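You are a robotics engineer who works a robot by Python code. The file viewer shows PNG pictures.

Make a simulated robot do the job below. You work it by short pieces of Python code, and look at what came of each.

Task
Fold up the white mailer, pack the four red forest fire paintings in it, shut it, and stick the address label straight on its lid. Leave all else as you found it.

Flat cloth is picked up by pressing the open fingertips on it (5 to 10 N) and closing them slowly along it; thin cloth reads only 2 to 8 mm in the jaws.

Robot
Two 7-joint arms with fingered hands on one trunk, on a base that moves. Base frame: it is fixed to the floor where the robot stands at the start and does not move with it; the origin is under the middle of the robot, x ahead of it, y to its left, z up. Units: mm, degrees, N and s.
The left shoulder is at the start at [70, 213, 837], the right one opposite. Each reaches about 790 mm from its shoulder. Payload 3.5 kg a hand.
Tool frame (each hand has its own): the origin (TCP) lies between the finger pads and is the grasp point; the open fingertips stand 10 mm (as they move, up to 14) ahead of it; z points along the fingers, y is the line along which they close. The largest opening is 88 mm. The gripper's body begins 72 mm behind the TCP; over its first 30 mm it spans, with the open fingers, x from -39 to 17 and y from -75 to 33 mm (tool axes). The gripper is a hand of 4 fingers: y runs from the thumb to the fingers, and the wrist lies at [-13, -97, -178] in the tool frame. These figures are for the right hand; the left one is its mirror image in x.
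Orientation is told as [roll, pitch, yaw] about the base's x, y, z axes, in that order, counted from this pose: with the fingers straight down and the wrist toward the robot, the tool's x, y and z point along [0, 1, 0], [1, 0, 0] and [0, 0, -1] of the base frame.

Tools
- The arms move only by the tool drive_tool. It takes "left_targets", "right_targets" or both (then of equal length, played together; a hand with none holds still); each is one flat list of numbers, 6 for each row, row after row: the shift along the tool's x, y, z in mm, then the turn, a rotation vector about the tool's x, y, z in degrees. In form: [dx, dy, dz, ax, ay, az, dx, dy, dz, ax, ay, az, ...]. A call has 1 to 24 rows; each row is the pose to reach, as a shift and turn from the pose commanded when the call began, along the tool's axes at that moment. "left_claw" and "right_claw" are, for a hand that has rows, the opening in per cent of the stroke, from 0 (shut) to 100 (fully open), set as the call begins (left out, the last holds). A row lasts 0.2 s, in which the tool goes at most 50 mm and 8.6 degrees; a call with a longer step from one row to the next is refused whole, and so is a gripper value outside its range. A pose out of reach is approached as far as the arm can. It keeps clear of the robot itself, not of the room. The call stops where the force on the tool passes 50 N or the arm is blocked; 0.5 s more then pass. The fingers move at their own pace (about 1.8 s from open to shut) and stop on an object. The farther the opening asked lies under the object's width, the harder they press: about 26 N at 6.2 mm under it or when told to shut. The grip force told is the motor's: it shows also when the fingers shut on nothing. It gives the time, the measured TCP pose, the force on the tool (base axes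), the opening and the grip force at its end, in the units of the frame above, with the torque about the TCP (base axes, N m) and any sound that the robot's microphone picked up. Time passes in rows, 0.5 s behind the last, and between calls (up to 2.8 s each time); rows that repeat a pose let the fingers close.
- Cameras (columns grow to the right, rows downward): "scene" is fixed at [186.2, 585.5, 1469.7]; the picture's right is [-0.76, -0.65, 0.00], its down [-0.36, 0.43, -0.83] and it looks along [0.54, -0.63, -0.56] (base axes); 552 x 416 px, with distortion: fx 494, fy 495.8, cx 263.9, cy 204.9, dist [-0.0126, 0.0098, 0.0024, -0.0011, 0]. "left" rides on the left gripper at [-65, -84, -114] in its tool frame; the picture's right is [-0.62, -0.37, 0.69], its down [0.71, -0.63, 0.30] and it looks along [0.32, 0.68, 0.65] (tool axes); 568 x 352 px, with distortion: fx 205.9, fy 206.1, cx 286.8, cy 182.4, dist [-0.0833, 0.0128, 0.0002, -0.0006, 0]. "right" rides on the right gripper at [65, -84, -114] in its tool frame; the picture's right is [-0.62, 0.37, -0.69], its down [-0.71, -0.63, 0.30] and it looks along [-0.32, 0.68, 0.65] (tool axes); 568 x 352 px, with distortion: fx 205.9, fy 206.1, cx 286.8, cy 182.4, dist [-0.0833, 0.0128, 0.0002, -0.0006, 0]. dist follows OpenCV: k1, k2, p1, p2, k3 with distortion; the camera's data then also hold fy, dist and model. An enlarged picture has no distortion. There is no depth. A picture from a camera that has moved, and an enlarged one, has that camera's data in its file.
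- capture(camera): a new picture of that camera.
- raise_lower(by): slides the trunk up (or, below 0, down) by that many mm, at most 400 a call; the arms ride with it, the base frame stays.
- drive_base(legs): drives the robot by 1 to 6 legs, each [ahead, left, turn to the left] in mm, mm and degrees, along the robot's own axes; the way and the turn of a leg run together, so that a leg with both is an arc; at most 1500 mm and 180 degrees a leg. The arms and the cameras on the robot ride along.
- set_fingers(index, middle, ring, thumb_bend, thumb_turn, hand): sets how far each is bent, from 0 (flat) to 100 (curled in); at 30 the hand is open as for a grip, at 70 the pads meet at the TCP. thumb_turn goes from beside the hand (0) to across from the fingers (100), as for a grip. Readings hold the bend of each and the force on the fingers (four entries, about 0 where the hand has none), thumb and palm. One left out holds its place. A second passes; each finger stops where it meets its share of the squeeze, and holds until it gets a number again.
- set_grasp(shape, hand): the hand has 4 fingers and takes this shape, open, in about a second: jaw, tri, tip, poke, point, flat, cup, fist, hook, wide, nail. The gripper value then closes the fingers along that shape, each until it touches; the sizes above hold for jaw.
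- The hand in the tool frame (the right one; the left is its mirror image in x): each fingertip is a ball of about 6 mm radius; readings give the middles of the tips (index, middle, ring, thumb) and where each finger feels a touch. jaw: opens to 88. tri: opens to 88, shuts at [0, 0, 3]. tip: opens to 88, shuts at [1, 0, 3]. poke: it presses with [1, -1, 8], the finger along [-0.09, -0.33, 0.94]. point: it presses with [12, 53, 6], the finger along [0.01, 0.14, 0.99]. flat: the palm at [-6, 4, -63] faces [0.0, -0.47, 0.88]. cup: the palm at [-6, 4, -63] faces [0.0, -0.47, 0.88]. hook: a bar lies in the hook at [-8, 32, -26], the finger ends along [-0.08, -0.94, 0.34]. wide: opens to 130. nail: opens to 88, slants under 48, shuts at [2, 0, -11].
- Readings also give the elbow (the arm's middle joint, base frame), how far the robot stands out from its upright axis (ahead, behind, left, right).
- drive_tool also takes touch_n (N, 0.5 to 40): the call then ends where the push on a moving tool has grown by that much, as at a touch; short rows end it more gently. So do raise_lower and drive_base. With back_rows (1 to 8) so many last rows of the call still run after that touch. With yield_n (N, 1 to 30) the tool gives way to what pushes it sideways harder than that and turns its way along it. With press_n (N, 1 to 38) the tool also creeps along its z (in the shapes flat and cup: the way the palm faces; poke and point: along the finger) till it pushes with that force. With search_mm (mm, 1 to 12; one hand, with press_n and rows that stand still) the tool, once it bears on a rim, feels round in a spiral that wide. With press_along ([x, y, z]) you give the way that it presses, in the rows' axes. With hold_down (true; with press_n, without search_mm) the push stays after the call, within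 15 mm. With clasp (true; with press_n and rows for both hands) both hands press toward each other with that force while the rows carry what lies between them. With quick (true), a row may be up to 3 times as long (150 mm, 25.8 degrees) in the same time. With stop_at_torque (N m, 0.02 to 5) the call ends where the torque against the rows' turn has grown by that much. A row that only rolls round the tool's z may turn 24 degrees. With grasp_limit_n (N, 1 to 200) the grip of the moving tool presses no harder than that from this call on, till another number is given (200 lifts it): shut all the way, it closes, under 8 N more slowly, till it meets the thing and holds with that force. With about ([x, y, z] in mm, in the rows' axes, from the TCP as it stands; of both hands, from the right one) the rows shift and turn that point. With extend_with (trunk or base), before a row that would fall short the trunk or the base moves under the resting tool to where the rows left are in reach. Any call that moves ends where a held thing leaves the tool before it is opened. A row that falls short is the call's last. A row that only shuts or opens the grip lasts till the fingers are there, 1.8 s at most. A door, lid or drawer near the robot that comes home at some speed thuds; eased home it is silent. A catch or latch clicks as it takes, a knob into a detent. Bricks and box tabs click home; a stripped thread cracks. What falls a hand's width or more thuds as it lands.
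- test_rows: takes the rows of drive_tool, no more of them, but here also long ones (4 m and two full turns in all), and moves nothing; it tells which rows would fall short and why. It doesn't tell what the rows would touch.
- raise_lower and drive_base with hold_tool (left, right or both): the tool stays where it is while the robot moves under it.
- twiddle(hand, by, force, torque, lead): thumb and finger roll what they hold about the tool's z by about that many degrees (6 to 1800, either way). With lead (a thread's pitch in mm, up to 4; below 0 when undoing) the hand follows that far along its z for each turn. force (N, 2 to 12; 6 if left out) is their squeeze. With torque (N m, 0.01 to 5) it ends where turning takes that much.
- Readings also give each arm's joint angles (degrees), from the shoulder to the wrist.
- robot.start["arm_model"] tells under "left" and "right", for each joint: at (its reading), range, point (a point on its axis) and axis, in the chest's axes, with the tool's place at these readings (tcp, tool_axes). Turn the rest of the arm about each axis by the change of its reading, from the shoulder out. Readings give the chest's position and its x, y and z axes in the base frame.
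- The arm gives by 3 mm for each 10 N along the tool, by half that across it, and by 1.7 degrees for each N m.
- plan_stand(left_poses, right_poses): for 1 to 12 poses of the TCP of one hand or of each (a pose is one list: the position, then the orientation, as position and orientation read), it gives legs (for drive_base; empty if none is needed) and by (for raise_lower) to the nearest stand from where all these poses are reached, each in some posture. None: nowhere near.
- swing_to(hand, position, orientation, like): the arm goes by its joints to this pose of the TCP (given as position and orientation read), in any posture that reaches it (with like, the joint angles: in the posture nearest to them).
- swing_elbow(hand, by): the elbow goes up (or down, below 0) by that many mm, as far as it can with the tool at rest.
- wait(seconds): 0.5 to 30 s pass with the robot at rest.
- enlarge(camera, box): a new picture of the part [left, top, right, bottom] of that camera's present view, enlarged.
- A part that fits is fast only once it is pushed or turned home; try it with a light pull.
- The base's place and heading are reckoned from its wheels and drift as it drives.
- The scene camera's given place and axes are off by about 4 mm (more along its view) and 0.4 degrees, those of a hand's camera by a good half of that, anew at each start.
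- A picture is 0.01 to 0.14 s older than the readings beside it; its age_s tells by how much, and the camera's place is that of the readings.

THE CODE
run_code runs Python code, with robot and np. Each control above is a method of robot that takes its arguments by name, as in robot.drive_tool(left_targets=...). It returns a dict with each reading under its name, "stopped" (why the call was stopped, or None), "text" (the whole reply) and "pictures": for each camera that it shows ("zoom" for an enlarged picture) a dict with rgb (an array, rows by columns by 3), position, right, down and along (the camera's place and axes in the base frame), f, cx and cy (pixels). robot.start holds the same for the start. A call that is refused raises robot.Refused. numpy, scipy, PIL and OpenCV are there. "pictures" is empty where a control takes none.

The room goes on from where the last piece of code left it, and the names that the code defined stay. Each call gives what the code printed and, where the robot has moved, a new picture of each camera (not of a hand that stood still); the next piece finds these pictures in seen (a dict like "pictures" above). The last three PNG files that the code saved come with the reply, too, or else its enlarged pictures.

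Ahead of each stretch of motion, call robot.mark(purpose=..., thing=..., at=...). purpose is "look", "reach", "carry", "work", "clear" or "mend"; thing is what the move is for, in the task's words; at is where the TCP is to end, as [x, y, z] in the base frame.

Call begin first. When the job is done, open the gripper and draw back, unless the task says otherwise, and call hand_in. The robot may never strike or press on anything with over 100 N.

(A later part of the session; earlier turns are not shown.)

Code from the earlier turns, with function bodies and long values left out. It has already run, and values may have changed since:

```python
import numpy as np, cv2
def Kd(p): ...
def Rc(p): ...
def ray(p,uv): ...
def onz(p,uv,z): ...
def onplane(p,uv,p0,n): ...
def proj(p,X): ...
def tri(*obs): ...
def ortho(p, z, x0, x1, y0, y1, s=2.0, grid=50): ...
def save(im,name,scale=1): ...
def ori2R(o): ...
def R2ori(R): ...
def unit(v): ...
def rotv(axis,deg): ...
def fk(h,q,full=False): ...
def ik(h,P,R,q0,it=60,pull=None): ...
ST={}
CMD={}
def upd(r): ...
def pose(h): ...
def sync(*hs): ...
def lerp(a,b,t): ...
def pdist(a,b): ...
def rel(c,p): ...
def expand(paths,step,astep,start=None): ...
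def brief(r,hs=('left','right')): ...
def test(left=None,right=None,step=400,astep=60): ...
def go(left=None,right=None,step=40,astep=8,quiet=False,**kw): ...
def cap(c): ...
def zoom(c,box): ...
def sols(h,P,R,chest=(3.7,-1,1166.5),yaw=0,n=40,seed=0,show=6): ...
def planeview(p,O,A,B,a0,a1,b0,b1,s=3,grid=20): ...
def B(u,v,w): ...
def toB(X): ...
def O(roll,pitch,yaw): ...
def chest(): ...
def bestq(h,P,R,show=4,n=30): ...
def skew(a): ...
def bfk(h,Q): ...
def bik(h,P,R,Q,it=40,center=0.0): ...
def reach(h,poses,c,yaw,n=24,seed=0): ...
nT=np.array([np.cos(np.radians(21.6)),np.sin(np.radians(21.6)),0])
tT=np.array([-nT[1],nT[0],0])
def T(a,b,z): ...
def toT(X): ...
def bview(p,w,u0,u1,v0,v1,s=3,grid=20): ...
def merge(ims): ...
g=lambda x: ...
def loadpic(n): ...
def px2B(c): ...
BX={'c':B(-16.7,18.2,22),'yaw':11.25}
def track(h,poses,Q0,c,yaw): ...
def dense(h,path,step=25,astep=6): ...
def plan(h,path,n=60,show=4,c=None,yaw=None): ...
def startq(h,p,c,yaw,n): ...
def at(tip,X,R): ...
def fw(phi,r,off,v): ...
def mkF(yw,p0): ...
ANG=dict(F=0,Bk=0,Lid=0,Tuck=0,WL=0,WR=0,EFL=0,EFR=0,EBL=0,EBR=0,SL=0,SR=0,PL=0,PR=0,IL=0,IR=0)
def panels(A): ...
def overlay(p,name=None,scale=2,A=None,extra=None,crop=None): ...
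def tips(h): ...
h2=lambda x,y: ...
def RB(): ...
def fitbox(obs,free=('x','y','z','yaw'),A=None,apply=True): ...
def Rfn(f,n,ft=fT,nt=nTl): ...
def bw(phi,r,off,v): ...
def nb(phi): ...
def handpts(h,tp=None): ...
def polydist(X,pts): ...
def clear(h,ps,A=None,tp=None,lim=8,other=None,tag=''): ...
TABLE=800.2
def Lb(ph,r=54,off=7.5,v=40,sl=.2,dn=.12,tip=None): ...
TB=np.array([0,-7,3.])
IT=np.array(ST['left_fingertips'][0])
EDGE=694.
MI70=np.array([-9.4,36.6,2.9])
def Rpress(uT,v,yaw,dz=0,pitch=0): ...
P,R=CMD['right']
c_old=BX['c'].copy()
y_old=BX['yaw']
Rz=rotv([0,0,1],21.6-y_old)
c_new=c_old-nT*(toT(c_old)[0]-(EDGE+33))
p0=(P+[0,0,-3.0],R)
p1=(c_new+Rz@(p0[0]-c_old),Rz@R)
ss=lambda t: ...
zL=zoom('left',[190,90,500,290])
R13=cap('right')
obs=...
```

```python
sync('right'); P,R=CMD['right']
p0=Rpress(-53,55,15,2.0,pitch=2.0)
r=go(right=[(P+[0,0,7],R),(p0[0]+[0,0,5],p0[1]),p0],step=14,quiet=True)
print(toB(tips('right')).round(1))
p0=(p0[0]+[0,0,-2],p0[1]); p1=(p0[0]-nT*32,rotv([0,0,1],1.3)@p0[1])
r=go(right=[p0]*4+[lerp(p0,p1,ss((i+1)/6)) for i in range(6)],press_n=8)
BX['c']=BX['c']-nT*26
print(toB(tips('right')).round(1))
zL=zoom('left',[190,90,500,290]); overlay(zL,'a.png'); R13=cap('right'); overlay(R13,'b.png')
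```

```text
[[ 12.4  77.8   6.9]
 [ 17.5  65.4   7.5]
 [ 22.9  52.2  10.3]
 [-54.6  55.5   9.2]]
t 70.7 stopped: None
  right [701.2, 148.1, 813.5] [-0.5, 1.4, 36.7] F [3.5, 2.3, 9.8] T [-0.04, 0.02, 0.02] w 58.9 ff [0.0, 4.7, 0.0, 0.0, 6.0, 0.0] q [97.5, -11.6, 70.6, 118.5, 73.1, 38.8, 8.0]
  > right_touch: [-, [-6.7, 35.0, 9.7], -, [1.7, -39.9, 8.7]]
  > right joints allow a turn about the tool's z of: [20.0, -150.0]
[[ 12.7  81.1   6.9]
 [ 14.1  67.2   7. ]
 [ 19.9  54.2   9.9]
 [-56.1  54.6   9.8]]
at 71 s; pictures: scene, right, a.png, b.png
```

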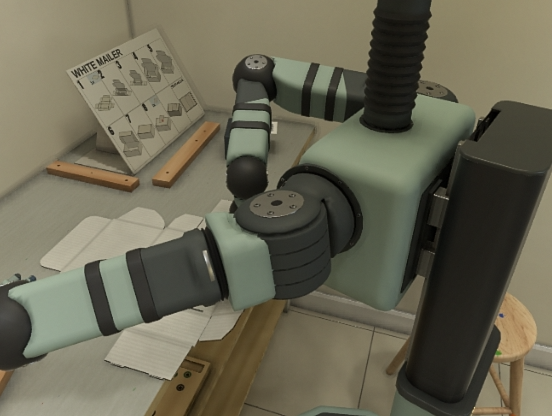

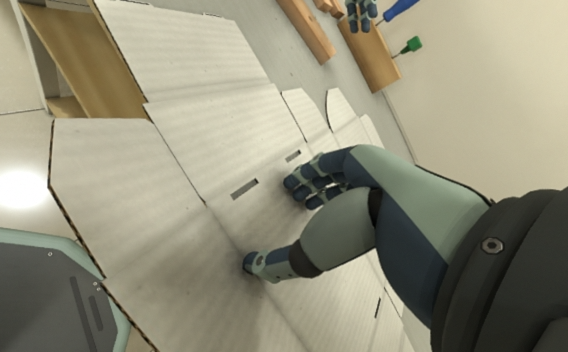

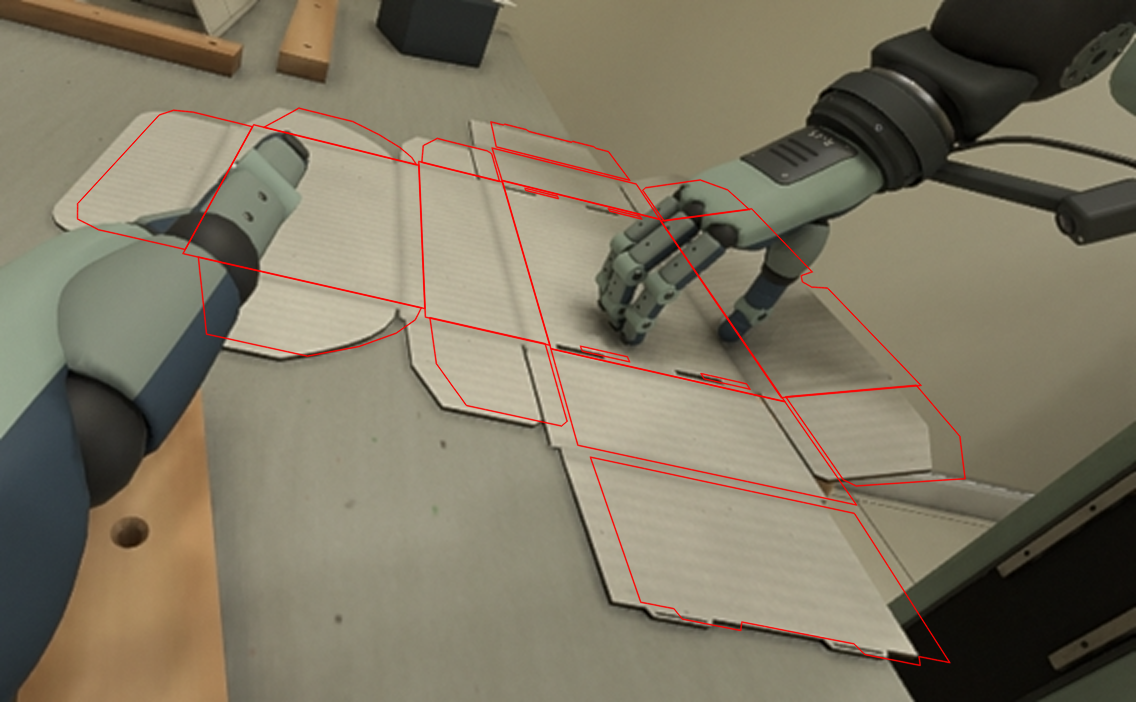

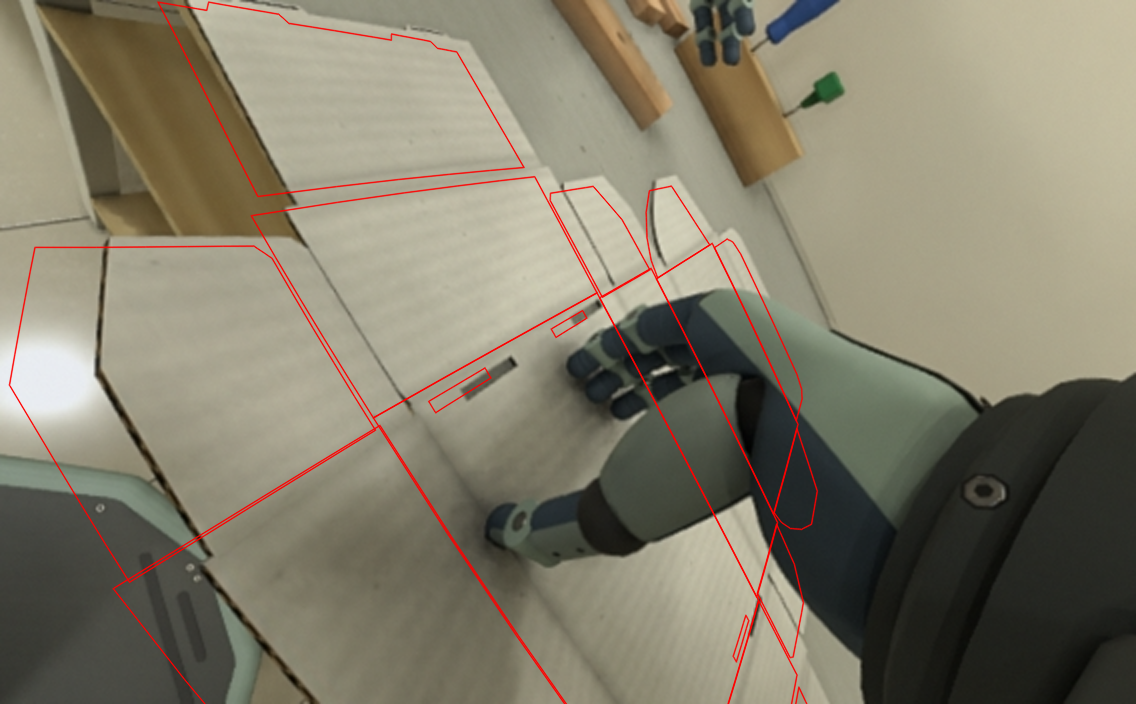

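```python
obs=[(zL,'floor',(35,101),h2(581,352)),(zL,'floor',(-35,101),h2(700,378)),(zL,'floor',(35,-101),h2(521,190)),(zL,'floor',(-35,-101),h2(602,210)),(zL,'IL',(60.5,249),h2(612,600)),(zL,'IL',(-60.5,249),h2(917,654)),(R13,'floor',(-35,101),h2(489,378)),(R13,'floor',(35,101),h2(587,313)),(R13,'floor',(35,-101),h2(756,616)),(R13,'EFL',(-118,166),h2(109,238)),(zL,'EFL',(-118,166),h2(930,469))]
fitbox(obs,('x','y','yaw','F')); print(toT(BX['c'])); print(toB(tips('right')).round(1),toT(tips('right')[3]))
zB=zoom('right',[240,0,400,120])
print([toB(onz(R13,h2(*uv),z)).round(0) for uv,z in [((645,128),800),((671,108),822),((650,108),822),((556,0),800),((600,0),822)]])
OBST=[(np.array([919,380,811.]),np.array([683,631,811.]),23,11)]
def obst(h,ps,tp=None):
    N,X,r=handpts(h,tp); W=X@ps[1].T+ps[0]; best=(99,'')
    for a,b,hw,hh in OBST:
        e=unit(b-a); s=np.cross([0,0,1],e); L=np.linalg.norm(b-a); q=W-(a+b)/2
        d=np.linalg.norm(np.maximum(np.abs(np.stack([q@e,q@s,q[:,2]],1))-[L/2,hw,hh],0),axis=1)-r
        if d.min()<best[0]: best=(round(d.min()),N[d.argmin()])
    return best
print(toB(OBST[0][0]).round(0),toB(OBST[0][1]).round(0))
def Lw(X,pa=150,sl=.45,fw_=0): return at(IT,X,Rfn([fw_,-1,-sl],nb(pa)))
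sv=dict(BX)
Lp0=Lw(B(188,175,32)); Lp1=Lw(B(188,122,22))
for p in (Lp0,Lp1): print(obst('left',p)); clear('left',p)
test(left=[Lp0,Lp1]+[Lw(bw(ph,125,8,125)) for ph in (30,60,90,120,150,165)],step=100,astep=20)
```

```text
{'x': 758.9, 'y': 99.2, 'yaw': 21.2, 'F': 22.4} res [1.9 2.  1.5 2.2 0.8 0.8 1.4 1.4 4.7 2.5 2.1]
[ 742.08987347 -187.15829291  802.79999   ]
[[ -1.3  81.4   6.9]
 [ -0.1  67.5   7. ]
 [  5.5  54.3   9.9]
 [-70.6  56.1   9.8]] [ 671.9020732  -130.6033273   812.58714339]
[array([243., 208.,  -3.]), array([261., 213.,  19.]), array([211., 210.,  19.]), array([205., 322.,  -3.]), array([230., 308.,  19.])]
[251. 204.   8.] [122. 523.   8.]
(5, 'ring2')
 {}
(21, 'palm')
 {'WL:ring2': 3, 'table:ring2': 6}
every row is in reach
left fingertips at the last pose, as now bent (base frame): [[668.0, 197.0, 843.0], [688.0, 198.0, 836.0], [698.0, 214.0, 828.0], [638.0, 217.0, 870.0]]
at 71 s; pictures: scene, 122_zoom.png
```

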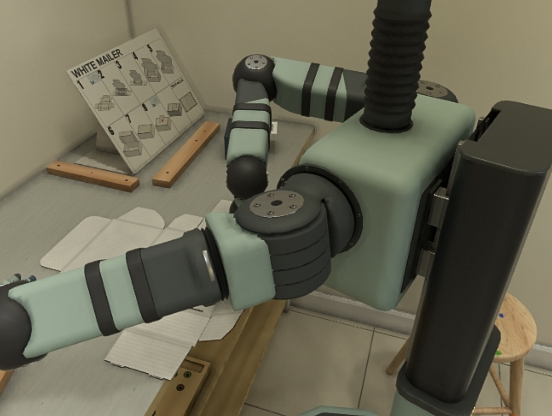

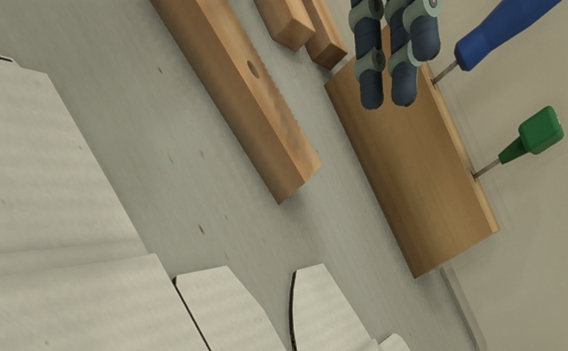

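```python
sync()
piv=T(EDGE,-130,TABLE)
def rock(p,deg):
    Rk=rotv(tT,-deg); return (piv+Rk@(p[0]-piv),Rk@p[1])
Rflat=CMD['right']
P,R=rock(Rflat,13); th=P+R@np.array(ST['right_fingertips'][3]); Rz=rotv([0,0,1],8)
Rrock=(th+Rz@(P-th)+[0,0,-2.5],Rz@R)
Lp0=Lw(B(186,178,44),pa=158); print(obst('left',Lp0))
Lmid=Lw(B(165,195,85),pa=140); print(obst('left',Lmid))
t=test(left=[Lmid,Lp0],right=[lerp(Rflat,Rrock,.5),Rrock])
if 'every row' in t['text']:
    robot.mark(purpose="work",thing="white mailer",at=list(Rrock[0]))
    r=go(left=[Lmid,Lp0],right=[lerp(Rflat,Rrock,.5),Rrock],step=18,astep=7)
    print(toB(tips('right')).round(1),toB(tips('left')).round(1))
```

```text
(18, 'ring2')
(49, 'ring2')
every row is in reach
left fingertips at the last pose, as now bent (base frame): [[869.0, 331.0, 849.0], [890.0, 331.0, 844.0], [902.0, 347.0, 838.0], [837.0, 351.0, 873.0]]
right fingertips at the last pose, as now bent (base frame): [[716.0, 178.0, 814.0], [724.0, 167.0, 814.0], [735.0, 158.0, 818.0], [669.0, 123.0, 801.0]]
t 72.7 stopped: None
  left [829.1, 390.8, 814.8] [-22.0, -10.4, -54.0] F [0.3, -0.6, -0.1] T [-0.01, -0.03, 0.0] w 0.0 ff [0.1, 0.0, 0.0, 0.0, 0.0, 0.0] q [103.0, 46.5, 2.6, 64.6, -54.7, -53.3, -55.3]
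  right [694.2, 149.9, 816.1] [-3.4, -10.3, 44.5] F [1.4, 0.8, 15.6] T [-0.23, 0.22, -0.05] w 62.0 ff [0.1, 3.3, 0.0, 0.0, 11.4, 0.0] q [98.0, -16.8, 64.4, 124.4, 76.8, 55.0, 14.9]
  > right_touch: [-, [-11.1, 38.3, 9.2], -, [3.8, -40.4, 9.2]]
  > left joints allow a turn about the tool's z of: [20.0, -230.0]
  > right joints allow a turn about the tool's z of: [0.0, 0.0]
[[ -9.4  90.1  17. ]
 [ -3.9  77.4  17.5]
 [  0.5  63.6  20.5]
 [-74.8  57.    4.4]] [[187.3 173.8  45.6]
 [206.9 167.7  40.4]
 [223.5 178.5  34.9]
 [164.7 206.4  69.6]]
at 73 s; pictures: scene, right, left
```

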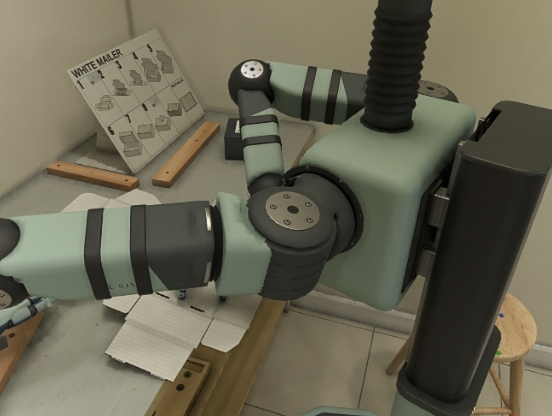

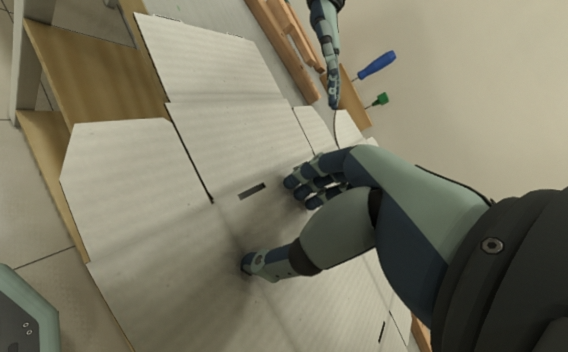

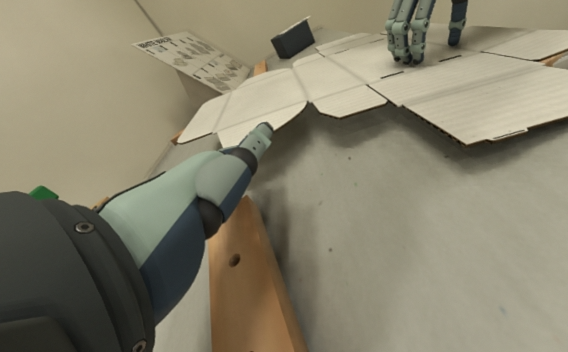

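```python
P14=seen; FLAT=dict(BX)
zL=zoom('left',[160,20,480,200])
def settilt(deg):
    Rk=rotv(tT,-deg); BX['c']=piv+Rk@(FLAT['c']-piv); BX['pitch']=-deg
settilt(12); overlay(zL,'a.png',extra=tips('left')); overlay(P14['right'],'b.png',extra=tips('left'))
```

```text
at 73 s; pictures: a.png, b.png
```

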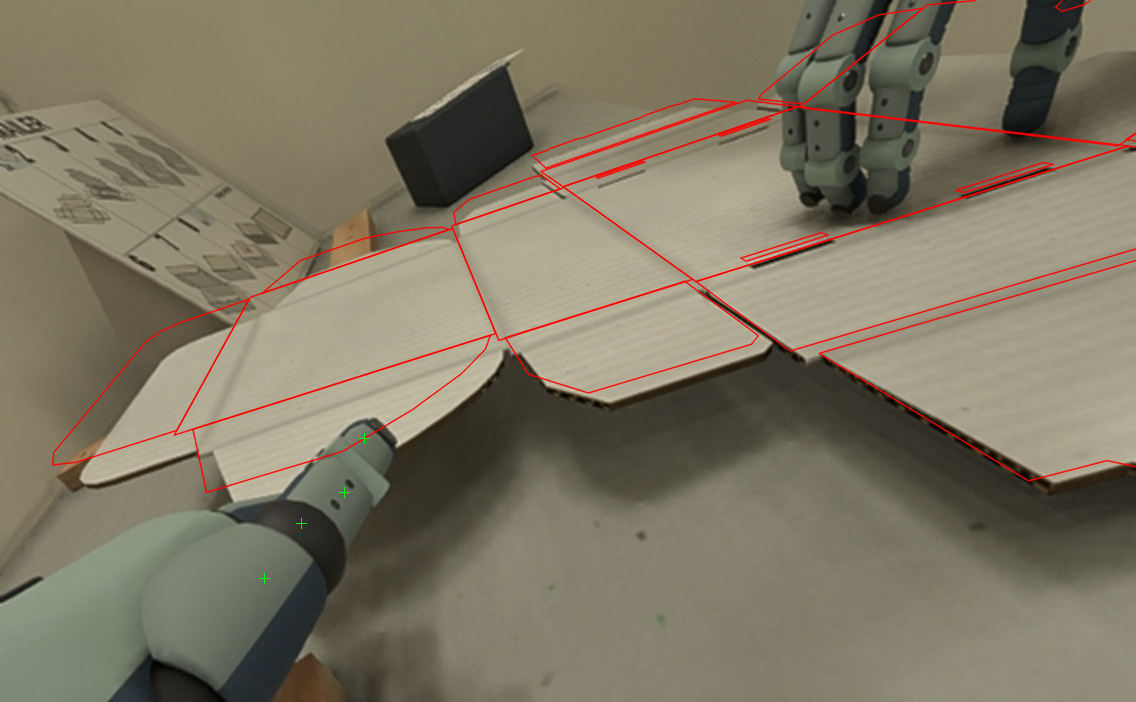

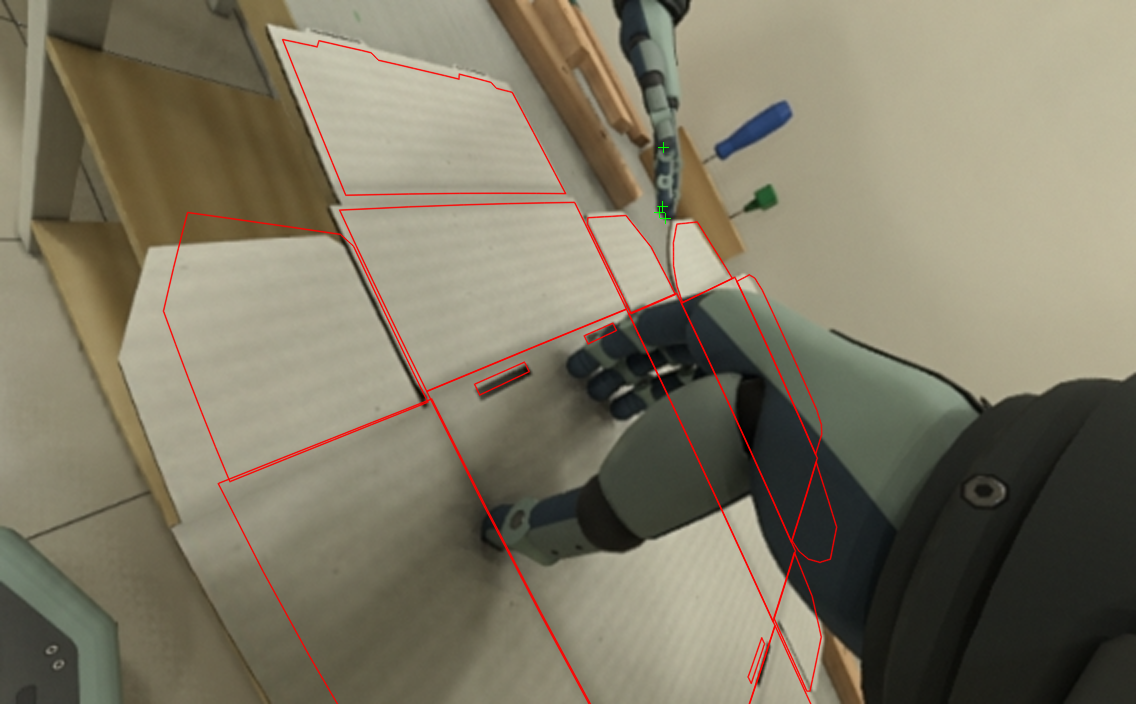

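```python
R14=P14['right']
obs=[(zL,'floor',(35,101),h2(792,254)),(zL,'floor',(-35,101),h2(1008,184)),(zL,'floor',(35,-101),h2(622,179)),(zL,'floor',(-35,-101),h2(744,135)),(zL,'EBL',(118,166),h2(610,402)),(zL,'EBL',(131,141),h2(549,387)),(zL,'WL',(257,96.8),h2(212,452)),(zL,'IL',(60.5,249),h2(1050,482)),
(R14,'floor',(-35,101),h2(505,383)),(R14,'IL',(-60.5,249),h2(269,25)),(R14,'EBL',(118,166),h2(623,213)),(R14,'WL',(238,156),h2(696,220))]
fitbox(obs,('x','y','z','yaw','pitch','Bk','Lid')); ANG['F']=-5
Wv=panels(ANG)['WL']@RB().T+BX['c']; cur=dict(BX); BX.update(FLAT); print(toB(Wv).round(0))
La=Lw(B(184,170,26),pa=162); Lb_=Lw(B(188,124,21),pa=162,sl=.42); print(obst('left',La),obst('left',Lb_),obst('left',lerp(La,Lb_,.3)))
BX.update(cur)
for p in (lerp(CMD['left'],La,.5),La,lerp(La,Lb_,.3),lerp(La,Lb_,.6),Lb_): clear('left',p)
BX.update(FLAT)
```

```text
{'x': 756.6, 'y': 98.6, 'z': 810.4, 'yaw': 22.0, 'pitch': -10.1, 'Bk': 3.4, 'Lid': -2.8} res [0.1 2.  1.4 2.5 1.9 3.4 4.5 2.1 3.1 3.4 3.  5.7]
[[131.  99.  36.]
 [134. 111.  36.]
 [144. 126.  38.]
 [161. 144.  42.]
 [184. 159.  46.]
 [229. 159.  54.]
 [248. 101.  58.]]
(13, 'ring2') (24, 'thumb1') (20, 'ring2')
 {'WL:index2': 7, 'WL:middle2': 7}
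 {}
 {'WL:middle2': 1, 'WL:index2': 4, 'WL:middle1': 6}
 {'WL:middle1': -7, 'WL:middle2': -7, 'WL:index2': -2, 'WL:index1': 2, 'WL:ring1': 5, 'WL:ring2': 5}
 {'WL:index1': -9, 'WL:middle1': -8, 'WL:index2': -6, 'WL:middle2': -6, 'WL:ring1': 0, 'WL:thumb2': 1, 'WL:ring2': 4}
at 73 s; pictures: none, as the robot has not moved
```

```python
robot.mark(purpose="reach",thing="white mailer",at=list(Lb_[0]))
sync('left')
r=go(left=[La,Lb_],step=13); print(toB(tips('left')).round(1))
robot.mark(purpose="work",thing="white mailer",at=list(B(-25,65,9)))
sync('right')
Rh=at(MI70,B(12,70,8),O(0,5,20))
r=go(right=[(lerp(CMD['right'],Rh,.5)[0]+[0,0,5],lerp(CMD['right'],Rh,.5)[1]),Rh],step=6,astep=5,quiet=True)
r=go(right=[(Rh[0]+[0,0,-4],Rh[1])]*5,press_n=18,hold_down=True); print(toB(tips('right')).round(1)); brief(r,('left',))
ANG.update(Bk=18,Lid=0,F=20)
zL=zoom('left',[160,0,480,200]); overlay(zL,'a.png'); overlay(cap('right'),'b.png')
```

```text
t 74.4 stopped: None
  left [853.2, 343.1, 791.6] [-18.4, -12.9, -56.9] F [0.1, 0.9, -1.2] T [0.02, 0.04, 0.01] w 0.0 ff [0.6, 0.0, 0.0, 0.0, 0.0, 0.0] q [98.9, 40.4, 4.5, 65.8, -54.1, -44.8, -59.3]
  > left_touch: [[-13.6, 53.9, -46.4], -, -, -]
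  > right_touch: [-, [-9.7, 37.3, 9.2], -, [3.5, -44.7, 8.7]]
  > left joints allow a turn about the tool's z of: [20.0, -240.0]
[[187.8 121.8  25. ]
 [207.3 113.1  22.3]
 [224.3 124.1  17.1]
 [164.4 155.2  46.9]]
t 77.2 stopped: None
  right [709.4, 150.9, 813.9] [0.1, 3.5, 41.3] F [-3.8, -4.0, 16.7] T [0.28, -0.47, -0.03] w 60.2 ff [1.7, 14.6, 0.1, 0.0, 0.0, 0.0] q [98.5, -8.0, 70.1, 116.3, 64.6, 35.0, -4.9]
  > left_mean force: [0.75, 0.81, -1.09]
  > left_touch: [[-13.3, 66.5, -37.9], -, -, -]
  > right_mean force: [-3.29, -2.78, 18.5]
  > right_touch: [[8.6, 40.1, 8.3], [-8.0, 34.9, 9.7], -, -]
  > right joints allow a turn about the tool's z of: [20.0, -130.0]
[[  5.9  83.8   6. ]
 [  7.8  69.5   6. ]
 [ 15.1  56.9   8. ]
 [-63.2  53.1   9.7]]
t 77.2 stopped: None
  left [854.3, 343.2, 790.8] [-18.4, -12.7, -56.7] F [0.3, 0.3, -0.6] T [-0.01, 0.07, 0.05] w 0.0 ff [1.4, 0.0, 0.0, 0.0, 0.0, 0.0] q [98.7, 40.4, 4.7, 65.5, -54.0, -44.9, -59.2]
  > left_mean force: [0.75, 0.81, -1.09]
  > left_touch: [[-13.3, 66.5, -37.9], -, -, -]
  > right_mean force: [-3.29, -2.78, 18.5]
  > right_touch: [[8.6, 40.1, 8.3], [-8.0, 34.9, 9.7], -, -]
  > right joints allow a turn about the tool's z of: [20.0, -130.0]
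at 77 s; pictures: scene, right, left, a.png, b.png
```

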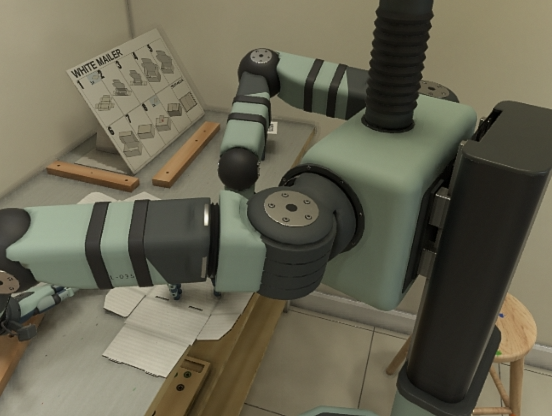

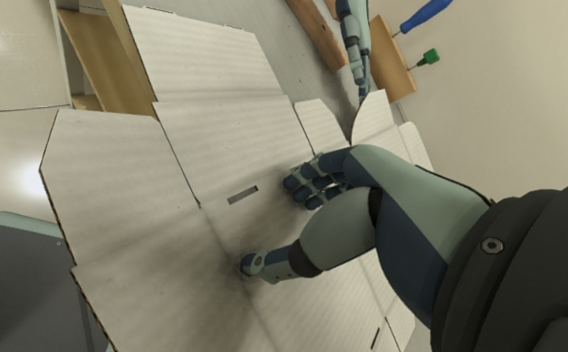

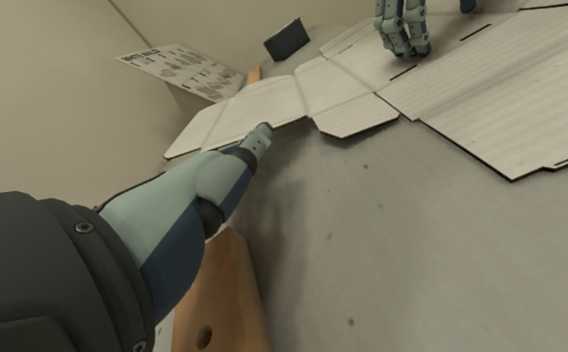

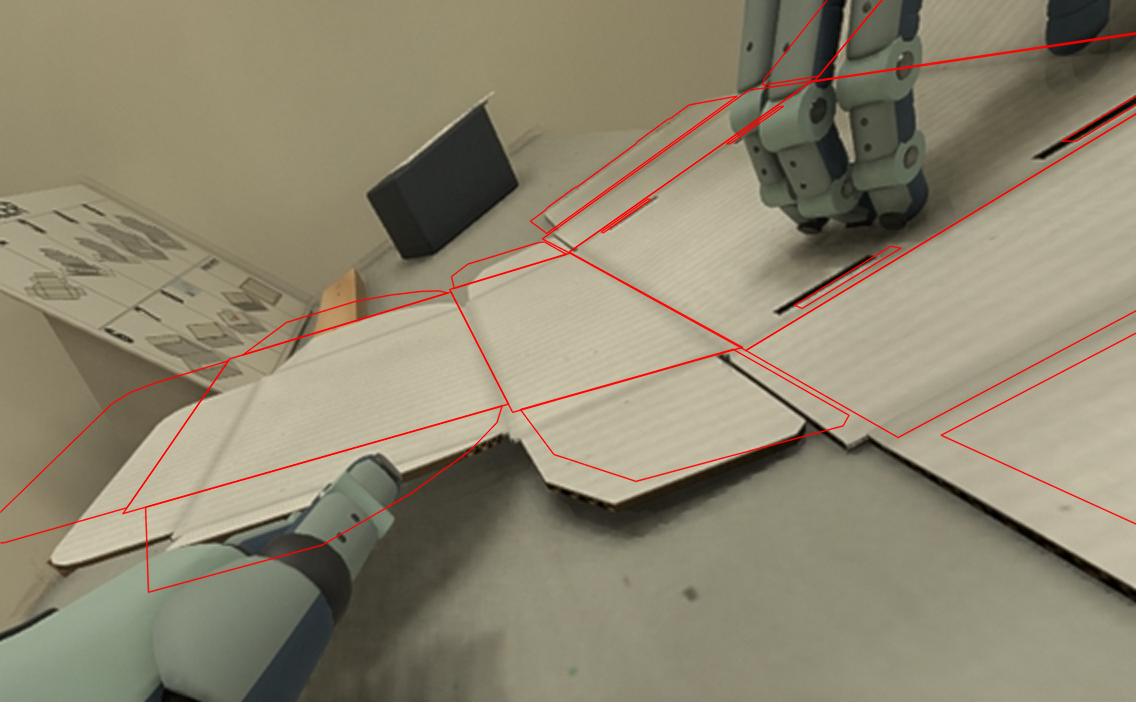

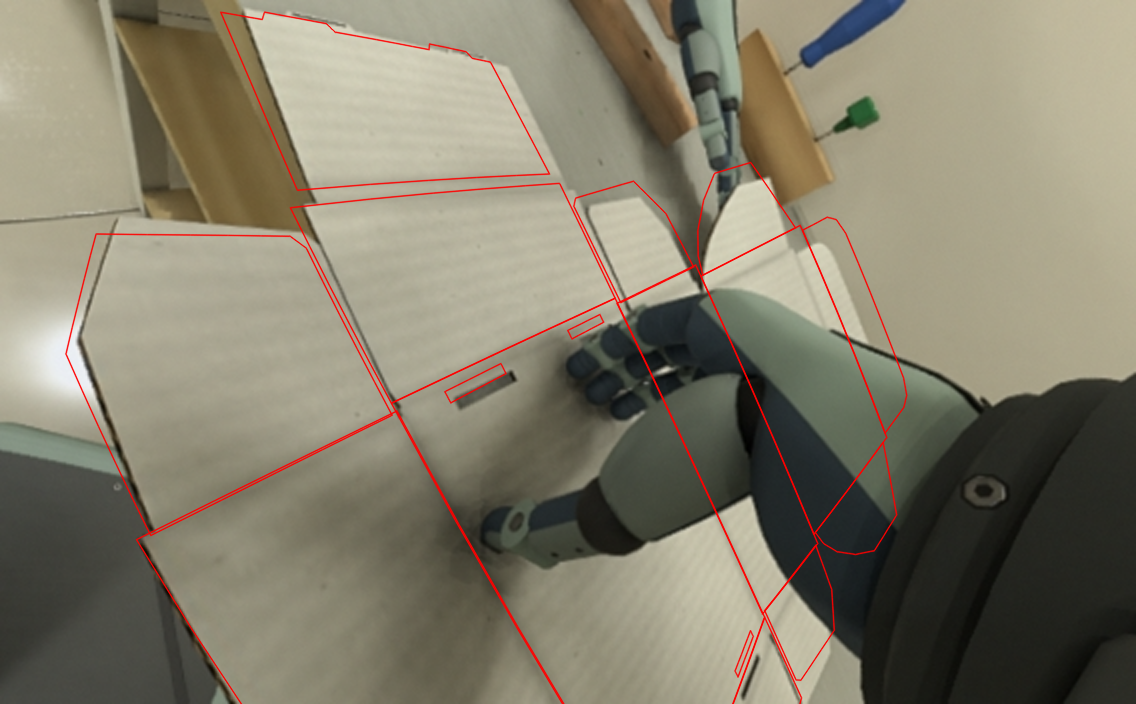

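```python
R15=cap('right')
obs=[(zL,'floor',(48.5,101),h2(776,313)),(zL,'floor',(21.5,101),h2(871,257)),(zL,'floor',(-21.5,101),h2(1038,157)),(zL,'floor',(35,-101),h2(629,215)),(zL,'floor',(-35,-101),h2(756,125)),(zL,'SL',(67.5,176.3),h2(848,441)),(zL,'EBL',(118,166),h2(614,501)),(zL,'WL',(257,96.8),h2(170,536)),(R15,'floor',(-35,101),h2(486,390)),(R15,'floor',(35,-101),h2(751,676)),(R15,'IL',(-60.5,249),h2(244,10)),(R15,'WL',(238,156),h2(770,178)),(R15,'WL',(192,156),h2(737,183)),(R15,'EFL',(-118,166),h2(119,219))]
fitbox(obs,('x','y','yaw','Bk','Lid','WL','F')); print(toT(BX['c'])); print(toB(tips('right')).round(1),toB(tips('left')).round(1))
def Lph(ph,r=122,v=134,pa=160,off=7): return at(IT,bw(ph,r,off,v),Rfn([-.12*min(1,ph/60),-1,-.42],nb(pa)))
for ph in (90,105,115,120): clear('right',pose('right'),A={**ANG,'Bk':ph,'Lid':5,'WL':15},lim=25,tag=ph,other=(Lph(ph),None))
LP=[Lph(25,v=124),Lph(40,v=127),Lph(55,v=131),Lph(70),Lph(85)]
t=test(left=LP)
```

```text
{'x': 760.1, 'y': 95.1, 'yaw': 19.4, 'Bk': 11.1, 'Lid': 3.1, 'WL': 21.8, 'F': 22.9} res [1.2 1.4 1.9 2.2 1.9 0.8 1.4 2.1 1.5 5.6 3.5 1.  1.2 2.3]
[ 741.71721053 -191.36171305  802.79999   ]
[[  3.4  88.1   6. ]
 [  5.8  74.    6. ]
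 [ 13.5  61.6   8. ]
 [-64.7  55.3   9.7]] [[186.1 131.4  27.6]
 [205.1 123.7  21.2]
 [221.7 135.3  16. ]
 [160.8 164.1  46. ]]
90 {'floor:index2': 0, 'floor:middle2': 0, 'floor:ring2': 2, 'table:middle2': 3, 'floor:thumb2': 4, 'F:thumb2': 4, 'SL:index2': 13}
105 {'floor:index2': 0, 'floor:middle2': 0, 'floor:ring2': 2, 'table:middle2': 3, 'floor:thumb2': 4, 'F:thumb2': 4, 'SL:index2': 13, 'Lid:palm': 22, 'Bk:ring1': 23, 'Bk:ring2': 23, 'Lid:ring1': 24}
115 {'floor:index2': 0, 'floor:middle2': 0, 'floor:ring2': 2, 'table:middle2': 3, 'floor:thumb2': 4, 'F:thumb2': 4, 'Lid:palm': 5, 'Lid:middle1': 7, 'Lid:ring1': 7, 'Bk:ring1': 12, 'Tuck:wrist': 12, 'Bk:ring2': 13, 'SL:index2': 13, 'WL:palm': 14, 'Bk:middle1': 15, 'Bk:middle2': 16, 'Lid:ring2': 16, 'WL:middle1': 16, 'Lid:flange': 17, 'Tuck:flange': 17, 'Lid:middle2': 19, 'Lid:index1': 19, 'WL:index1': 19, 'WL:middle2': 23, 'EBL:middle1': 25}
120 {'Tuck:wrist': -11, 'Lid:palm': -4, 'Lid:middle1': -2, 'Lid:ring1': -2, 'Lid:flange': -1, 'Tuck:flange': -1, 'floor:index2': 0, 'floor:middle2': 0, 'floor:ring2': 2, 'table:middle2': 3, 'floor:thumb2': 4, 'F:thumb2': 4, 'Bk:ring1': 6, 'WL:palm': 7, 'Bk:ring2': 8, 'Bk:middle1': 9, 'Lid:index1': 9, 'WL:index1': 9, 'Bk:middle2': 11, 'Lid:ring2': 11, 'WL:middle1': 11, 'Lid:middle2': 13, 'SL:index2': 13, 'Lid:wrist': 17, 'WL:middle2': 18, 'EBL:middle1': 21, 'EBL:middle2': 22, 'Bk:index1': 24, 'Bk:palm': 24, 'WL:index2': 25, 'hand:palm/middle2': 39}
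every row is in reach
left fingertips at the last pose, as now bent (base frame): [[797.0, 249.0, 929.0], [817.0, 245.0, 922.0], [831.0, 260.0, 916.0], [767.0, 275.0, 948.0]]
at 77 s; pictures: scene
```

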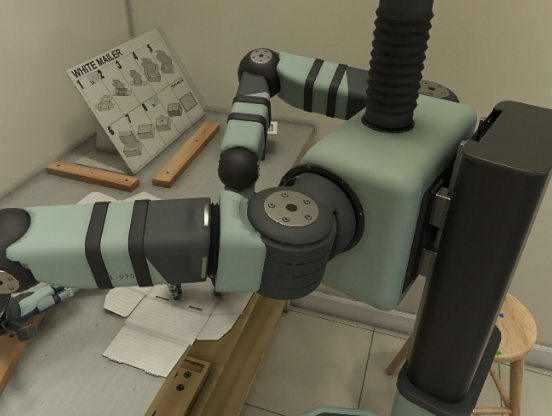

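```python
robot.mark(purpose="work",thing="white mailer",at=list(Lph(110)[0]))
sync('left')
r=go(left=[Lph(25,v=126),Lph(40,v=126),Lph(55,v=128)],step=14); print(toB(tips('left')).round(1)); brief(r,('right',))
ANG.update(Bk=48,Lid=4,WL=22); overlay(cap('left'),'a.png'); overlay(cap('right'),'b.png')
```

```text
off left 4.7 0.7
t 79.3 stopped: None
  left [820.5, 330.4, 866.3] [-20.3, -13.1, -63.1] F [0.9, 2.4, -1.6] T [-0.02, 0.05, 0.15] w 80.7 ff [0.1, 1.9, 0.1, 0.0, 0.0, 0.1] q [116.0, 38.5, -6.5, 79.4, -56.8, -49.6, -59.3]
  > left_touch: [-, [6.1, 94.7, -15.2], -, -]
  > right_touch: [[7.4, 40.9, 8.8], [-8.2, 37.1, 10.4], -, -]
  > left joints allow a turn about the tool's z of: [30.0, -330.0]
[[143.7 127.8 111.9]
 [160.9 120.6  93.8]
 [178.  129.2  91. ]
 [121.9 165.4 122.3]]
t 79.3 stopped: None
  right [709.0, 150.9, 814.3] [0.0, 3.3, 41.2] F [-3.4, -4.8, 19.6] T [0.33, -0.61, -0.09] w 63.1 ff [4.1, 15.3, 0.0, 0.0, 0.0, 0.0] q [98.5, -8.1, 70.1, 116.4, 64.7, 35.3, -4.7]
  > left_touch: [-, [6.1, 94.7, -15.2], -, -]
  > right_touch: [[7.4, 40.9, 8.8], [-8.2, 37.1, 10.4], -, -]
  > left joints allow a turn about the tool's z of: [30.0, -330.0]
at 80 s; pictures: scene, left, a.png, b.png
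```

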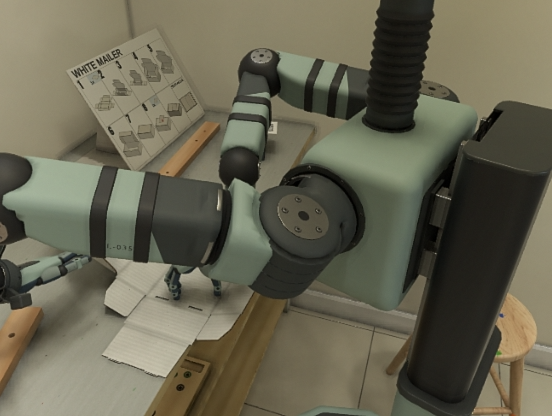

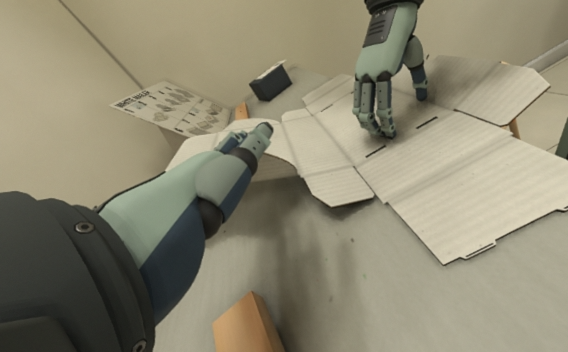

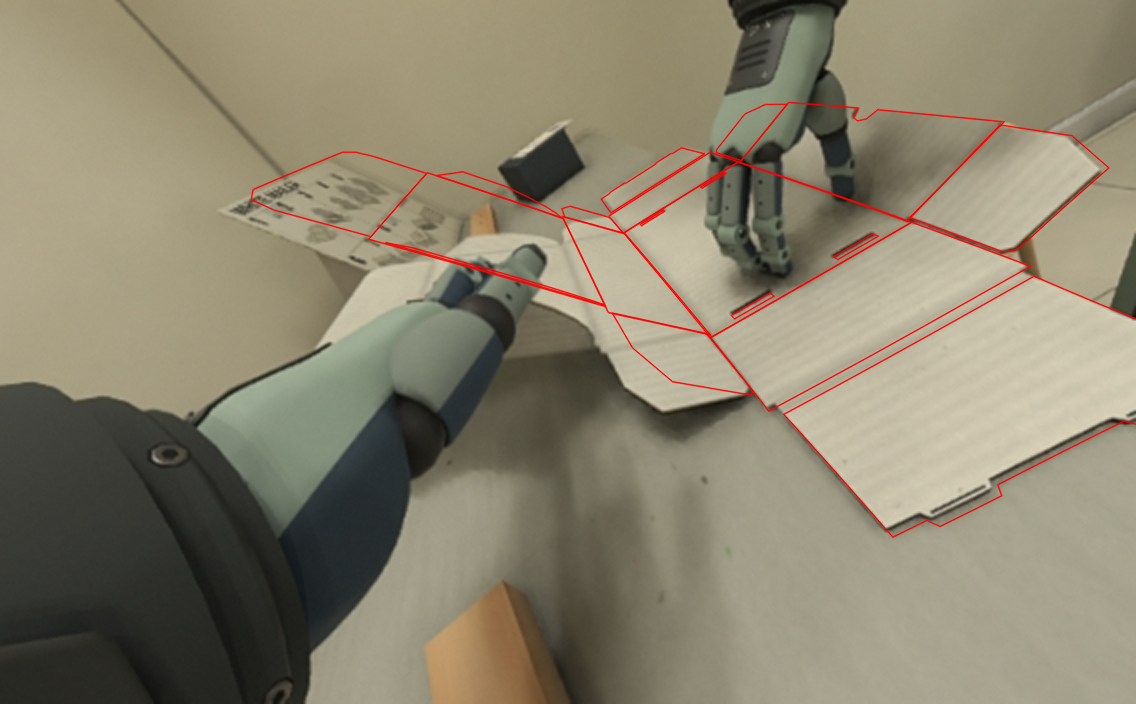

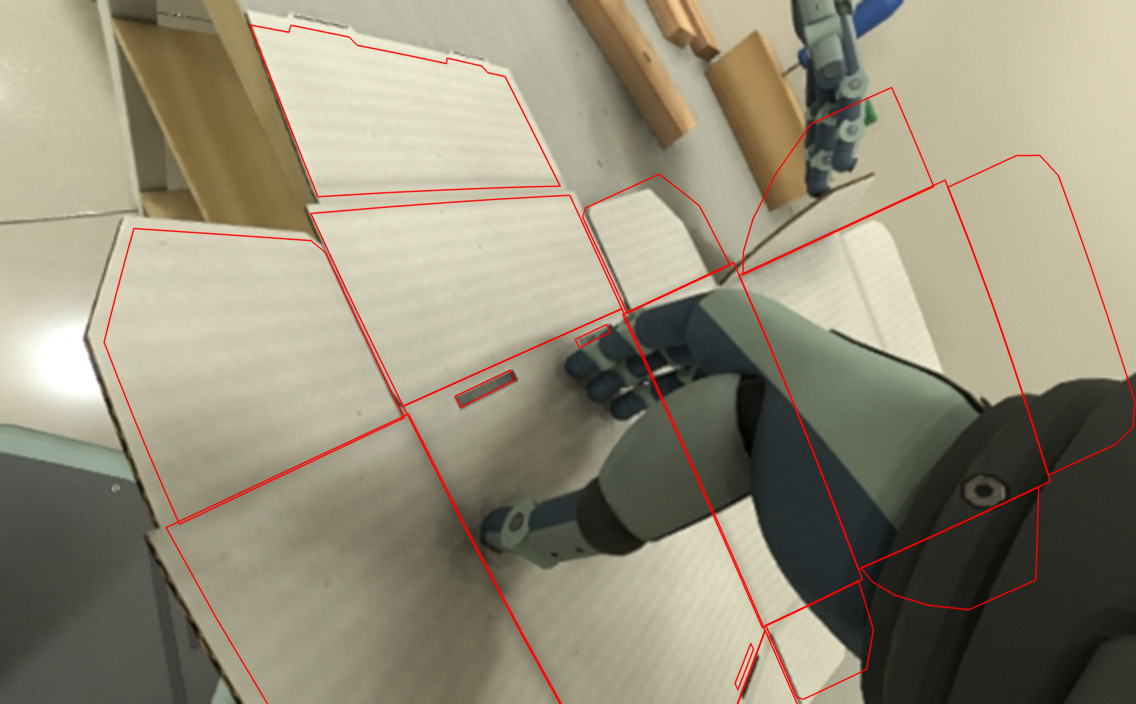

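```python
sync('left')
def Lq(X,pa=168,sl=.42): return at(IT,X,Rfn([-.1,-1,-sl],nb(pa)))
path=[Lq(B(152,160,90),162),Lq(B(163,171,60),165),Lq(B(167,168,24))]
for p in path: print(obst('left',p))
robot.mark(purpose="mend",thing="white mailer",at=list(path[-1][0]))
r=go(left=path,step=16); print(toB(tips('left')).round(1))
ANG.update(Bk=8,Lid=0,WL=35); overlay(cap('left'),'a.png'); overlay(cap('right'),'b.png')
```

```text
(83, 'ring2')
(52, 'ring2')
(22, 'thumb1')
  off left 4.0 0.7
t 82.6 stopped: None
  left [844.5, 375.2, 789.7] [-12.5, -14.0, -68.8] F [-0.3, -0.6, 0.3] T [0.02, 0.0, 0.05] w 80.7 ff [0.0, 0.0, 0.0, 0.0, 0.0, 0.0] q [92.0, 43.8, 11.9, 54.3, -58.3, -57.6, -64.9]
  > right_touch: [-, [-7.8, 37.2, 10.9], -, -]
  > left joints allow a turn about the tool's z of: [140.0, -290.0]
[[169.4 162.5  29.1]
 [188.2 154.1  22.2]
 [206.5 161.1  19.9]
 [149.3 201.2  43.4]]
at 83 s; pictures: scene, left, a.png, b.png
```

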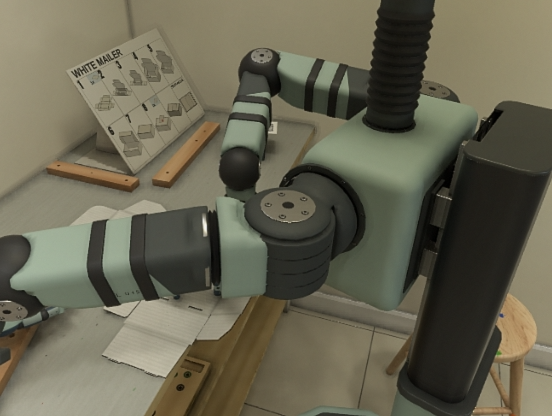

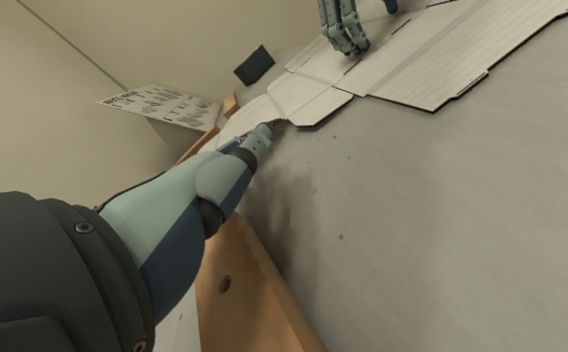

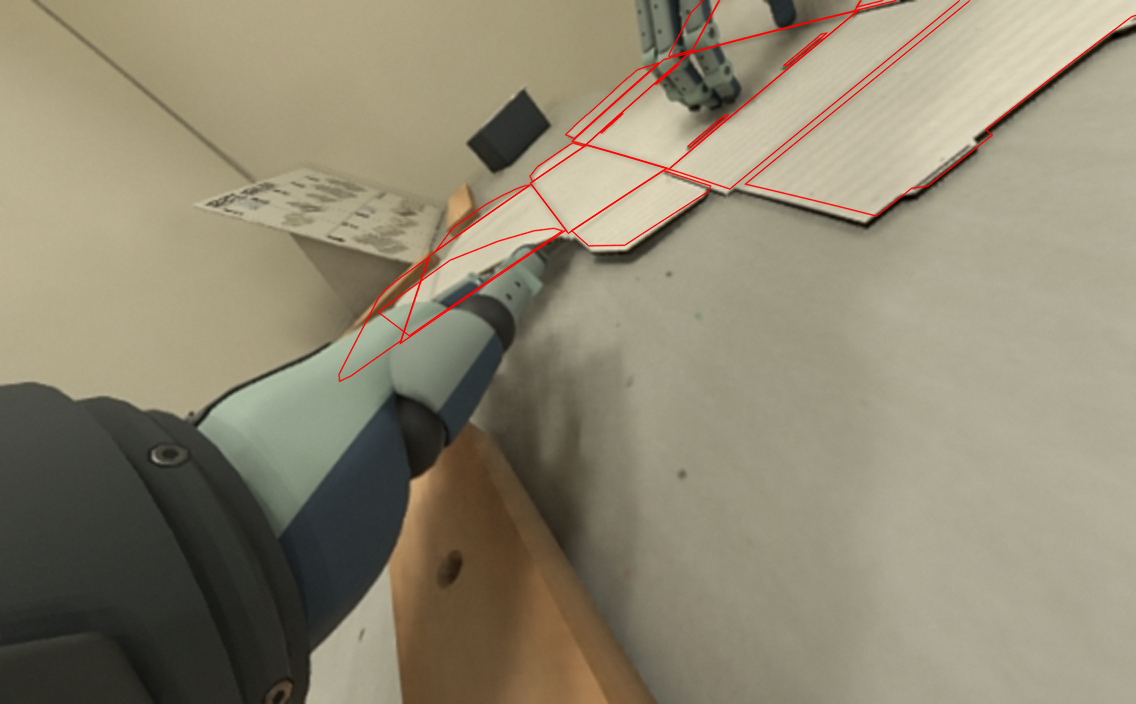

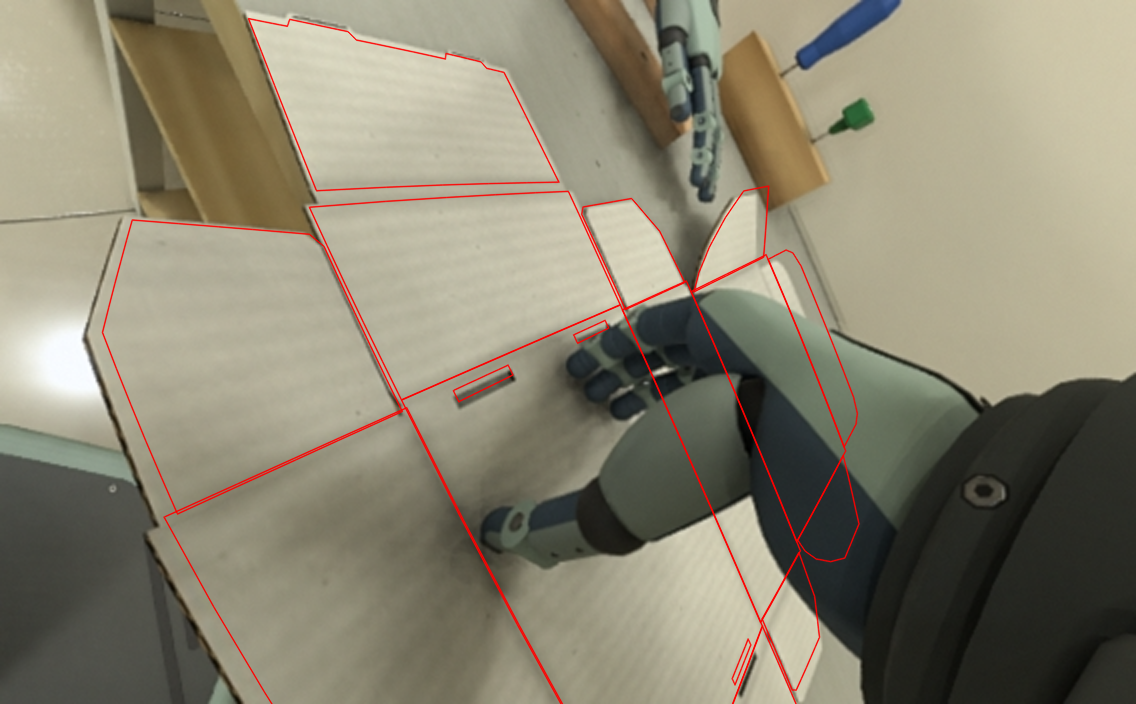

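```python
sync('left')
def Lph(ph,r=100,v=76,pa=166,off=7): return at(IT,bw(ph,r,off,v),Rfn([-.12,-1,-.42],nb(pa)))
path=[Lq(B(168,140,17)),Lq(B(167,95,17)),Lq(B(166,78,21))]
print([obst('left',p) for p in path])
robot.mark(purpose="work",thing="white mailer",at=list(Lph(110)[0]))
r=go(left=path,step=11); print(toB(tips('left')).round(1))
ANG.update(Bk=15,Lid=5,WL=35); overlay(cap('left'),'a.png'); overlay(cap('right'),'b.png')
```

```text
[(20, 'thumb1'), (27, 'flange'), (32, 'flange')]
t 85.1 stopped: None
  left [870.3, 290.9, 788.3] [-12.6, -14.3, -68.1] F [0.0, 3.4, -0.7] T [-0.07, -0.02, 0.01] w 0.2 ff [2.2, 0.0, 0.0, 0.1, 1.7, 0.1] q [98.0, 32.7, 5.3, 65.6, -54.4, -43.1, -65.2]
  > left_touch: [[-12.2, 71.8, -30.3], -, -, [-38.6, 52.2, -41.1]]
  > right_touch: [[7.9, 39.8, 9.3], [-7.6, 37.8, 8.9], -, -]
  > left joints allow a turn about the tool's z of: [150.0, -340.0]
[[166.7  76.6  25.1]
 [185.7  66.4  21.2]
 [203.8  73.6  18.9]
 [144.7 112.8  42. ]]
at 85 s; pictures: scene, left, a.png, b.png
```

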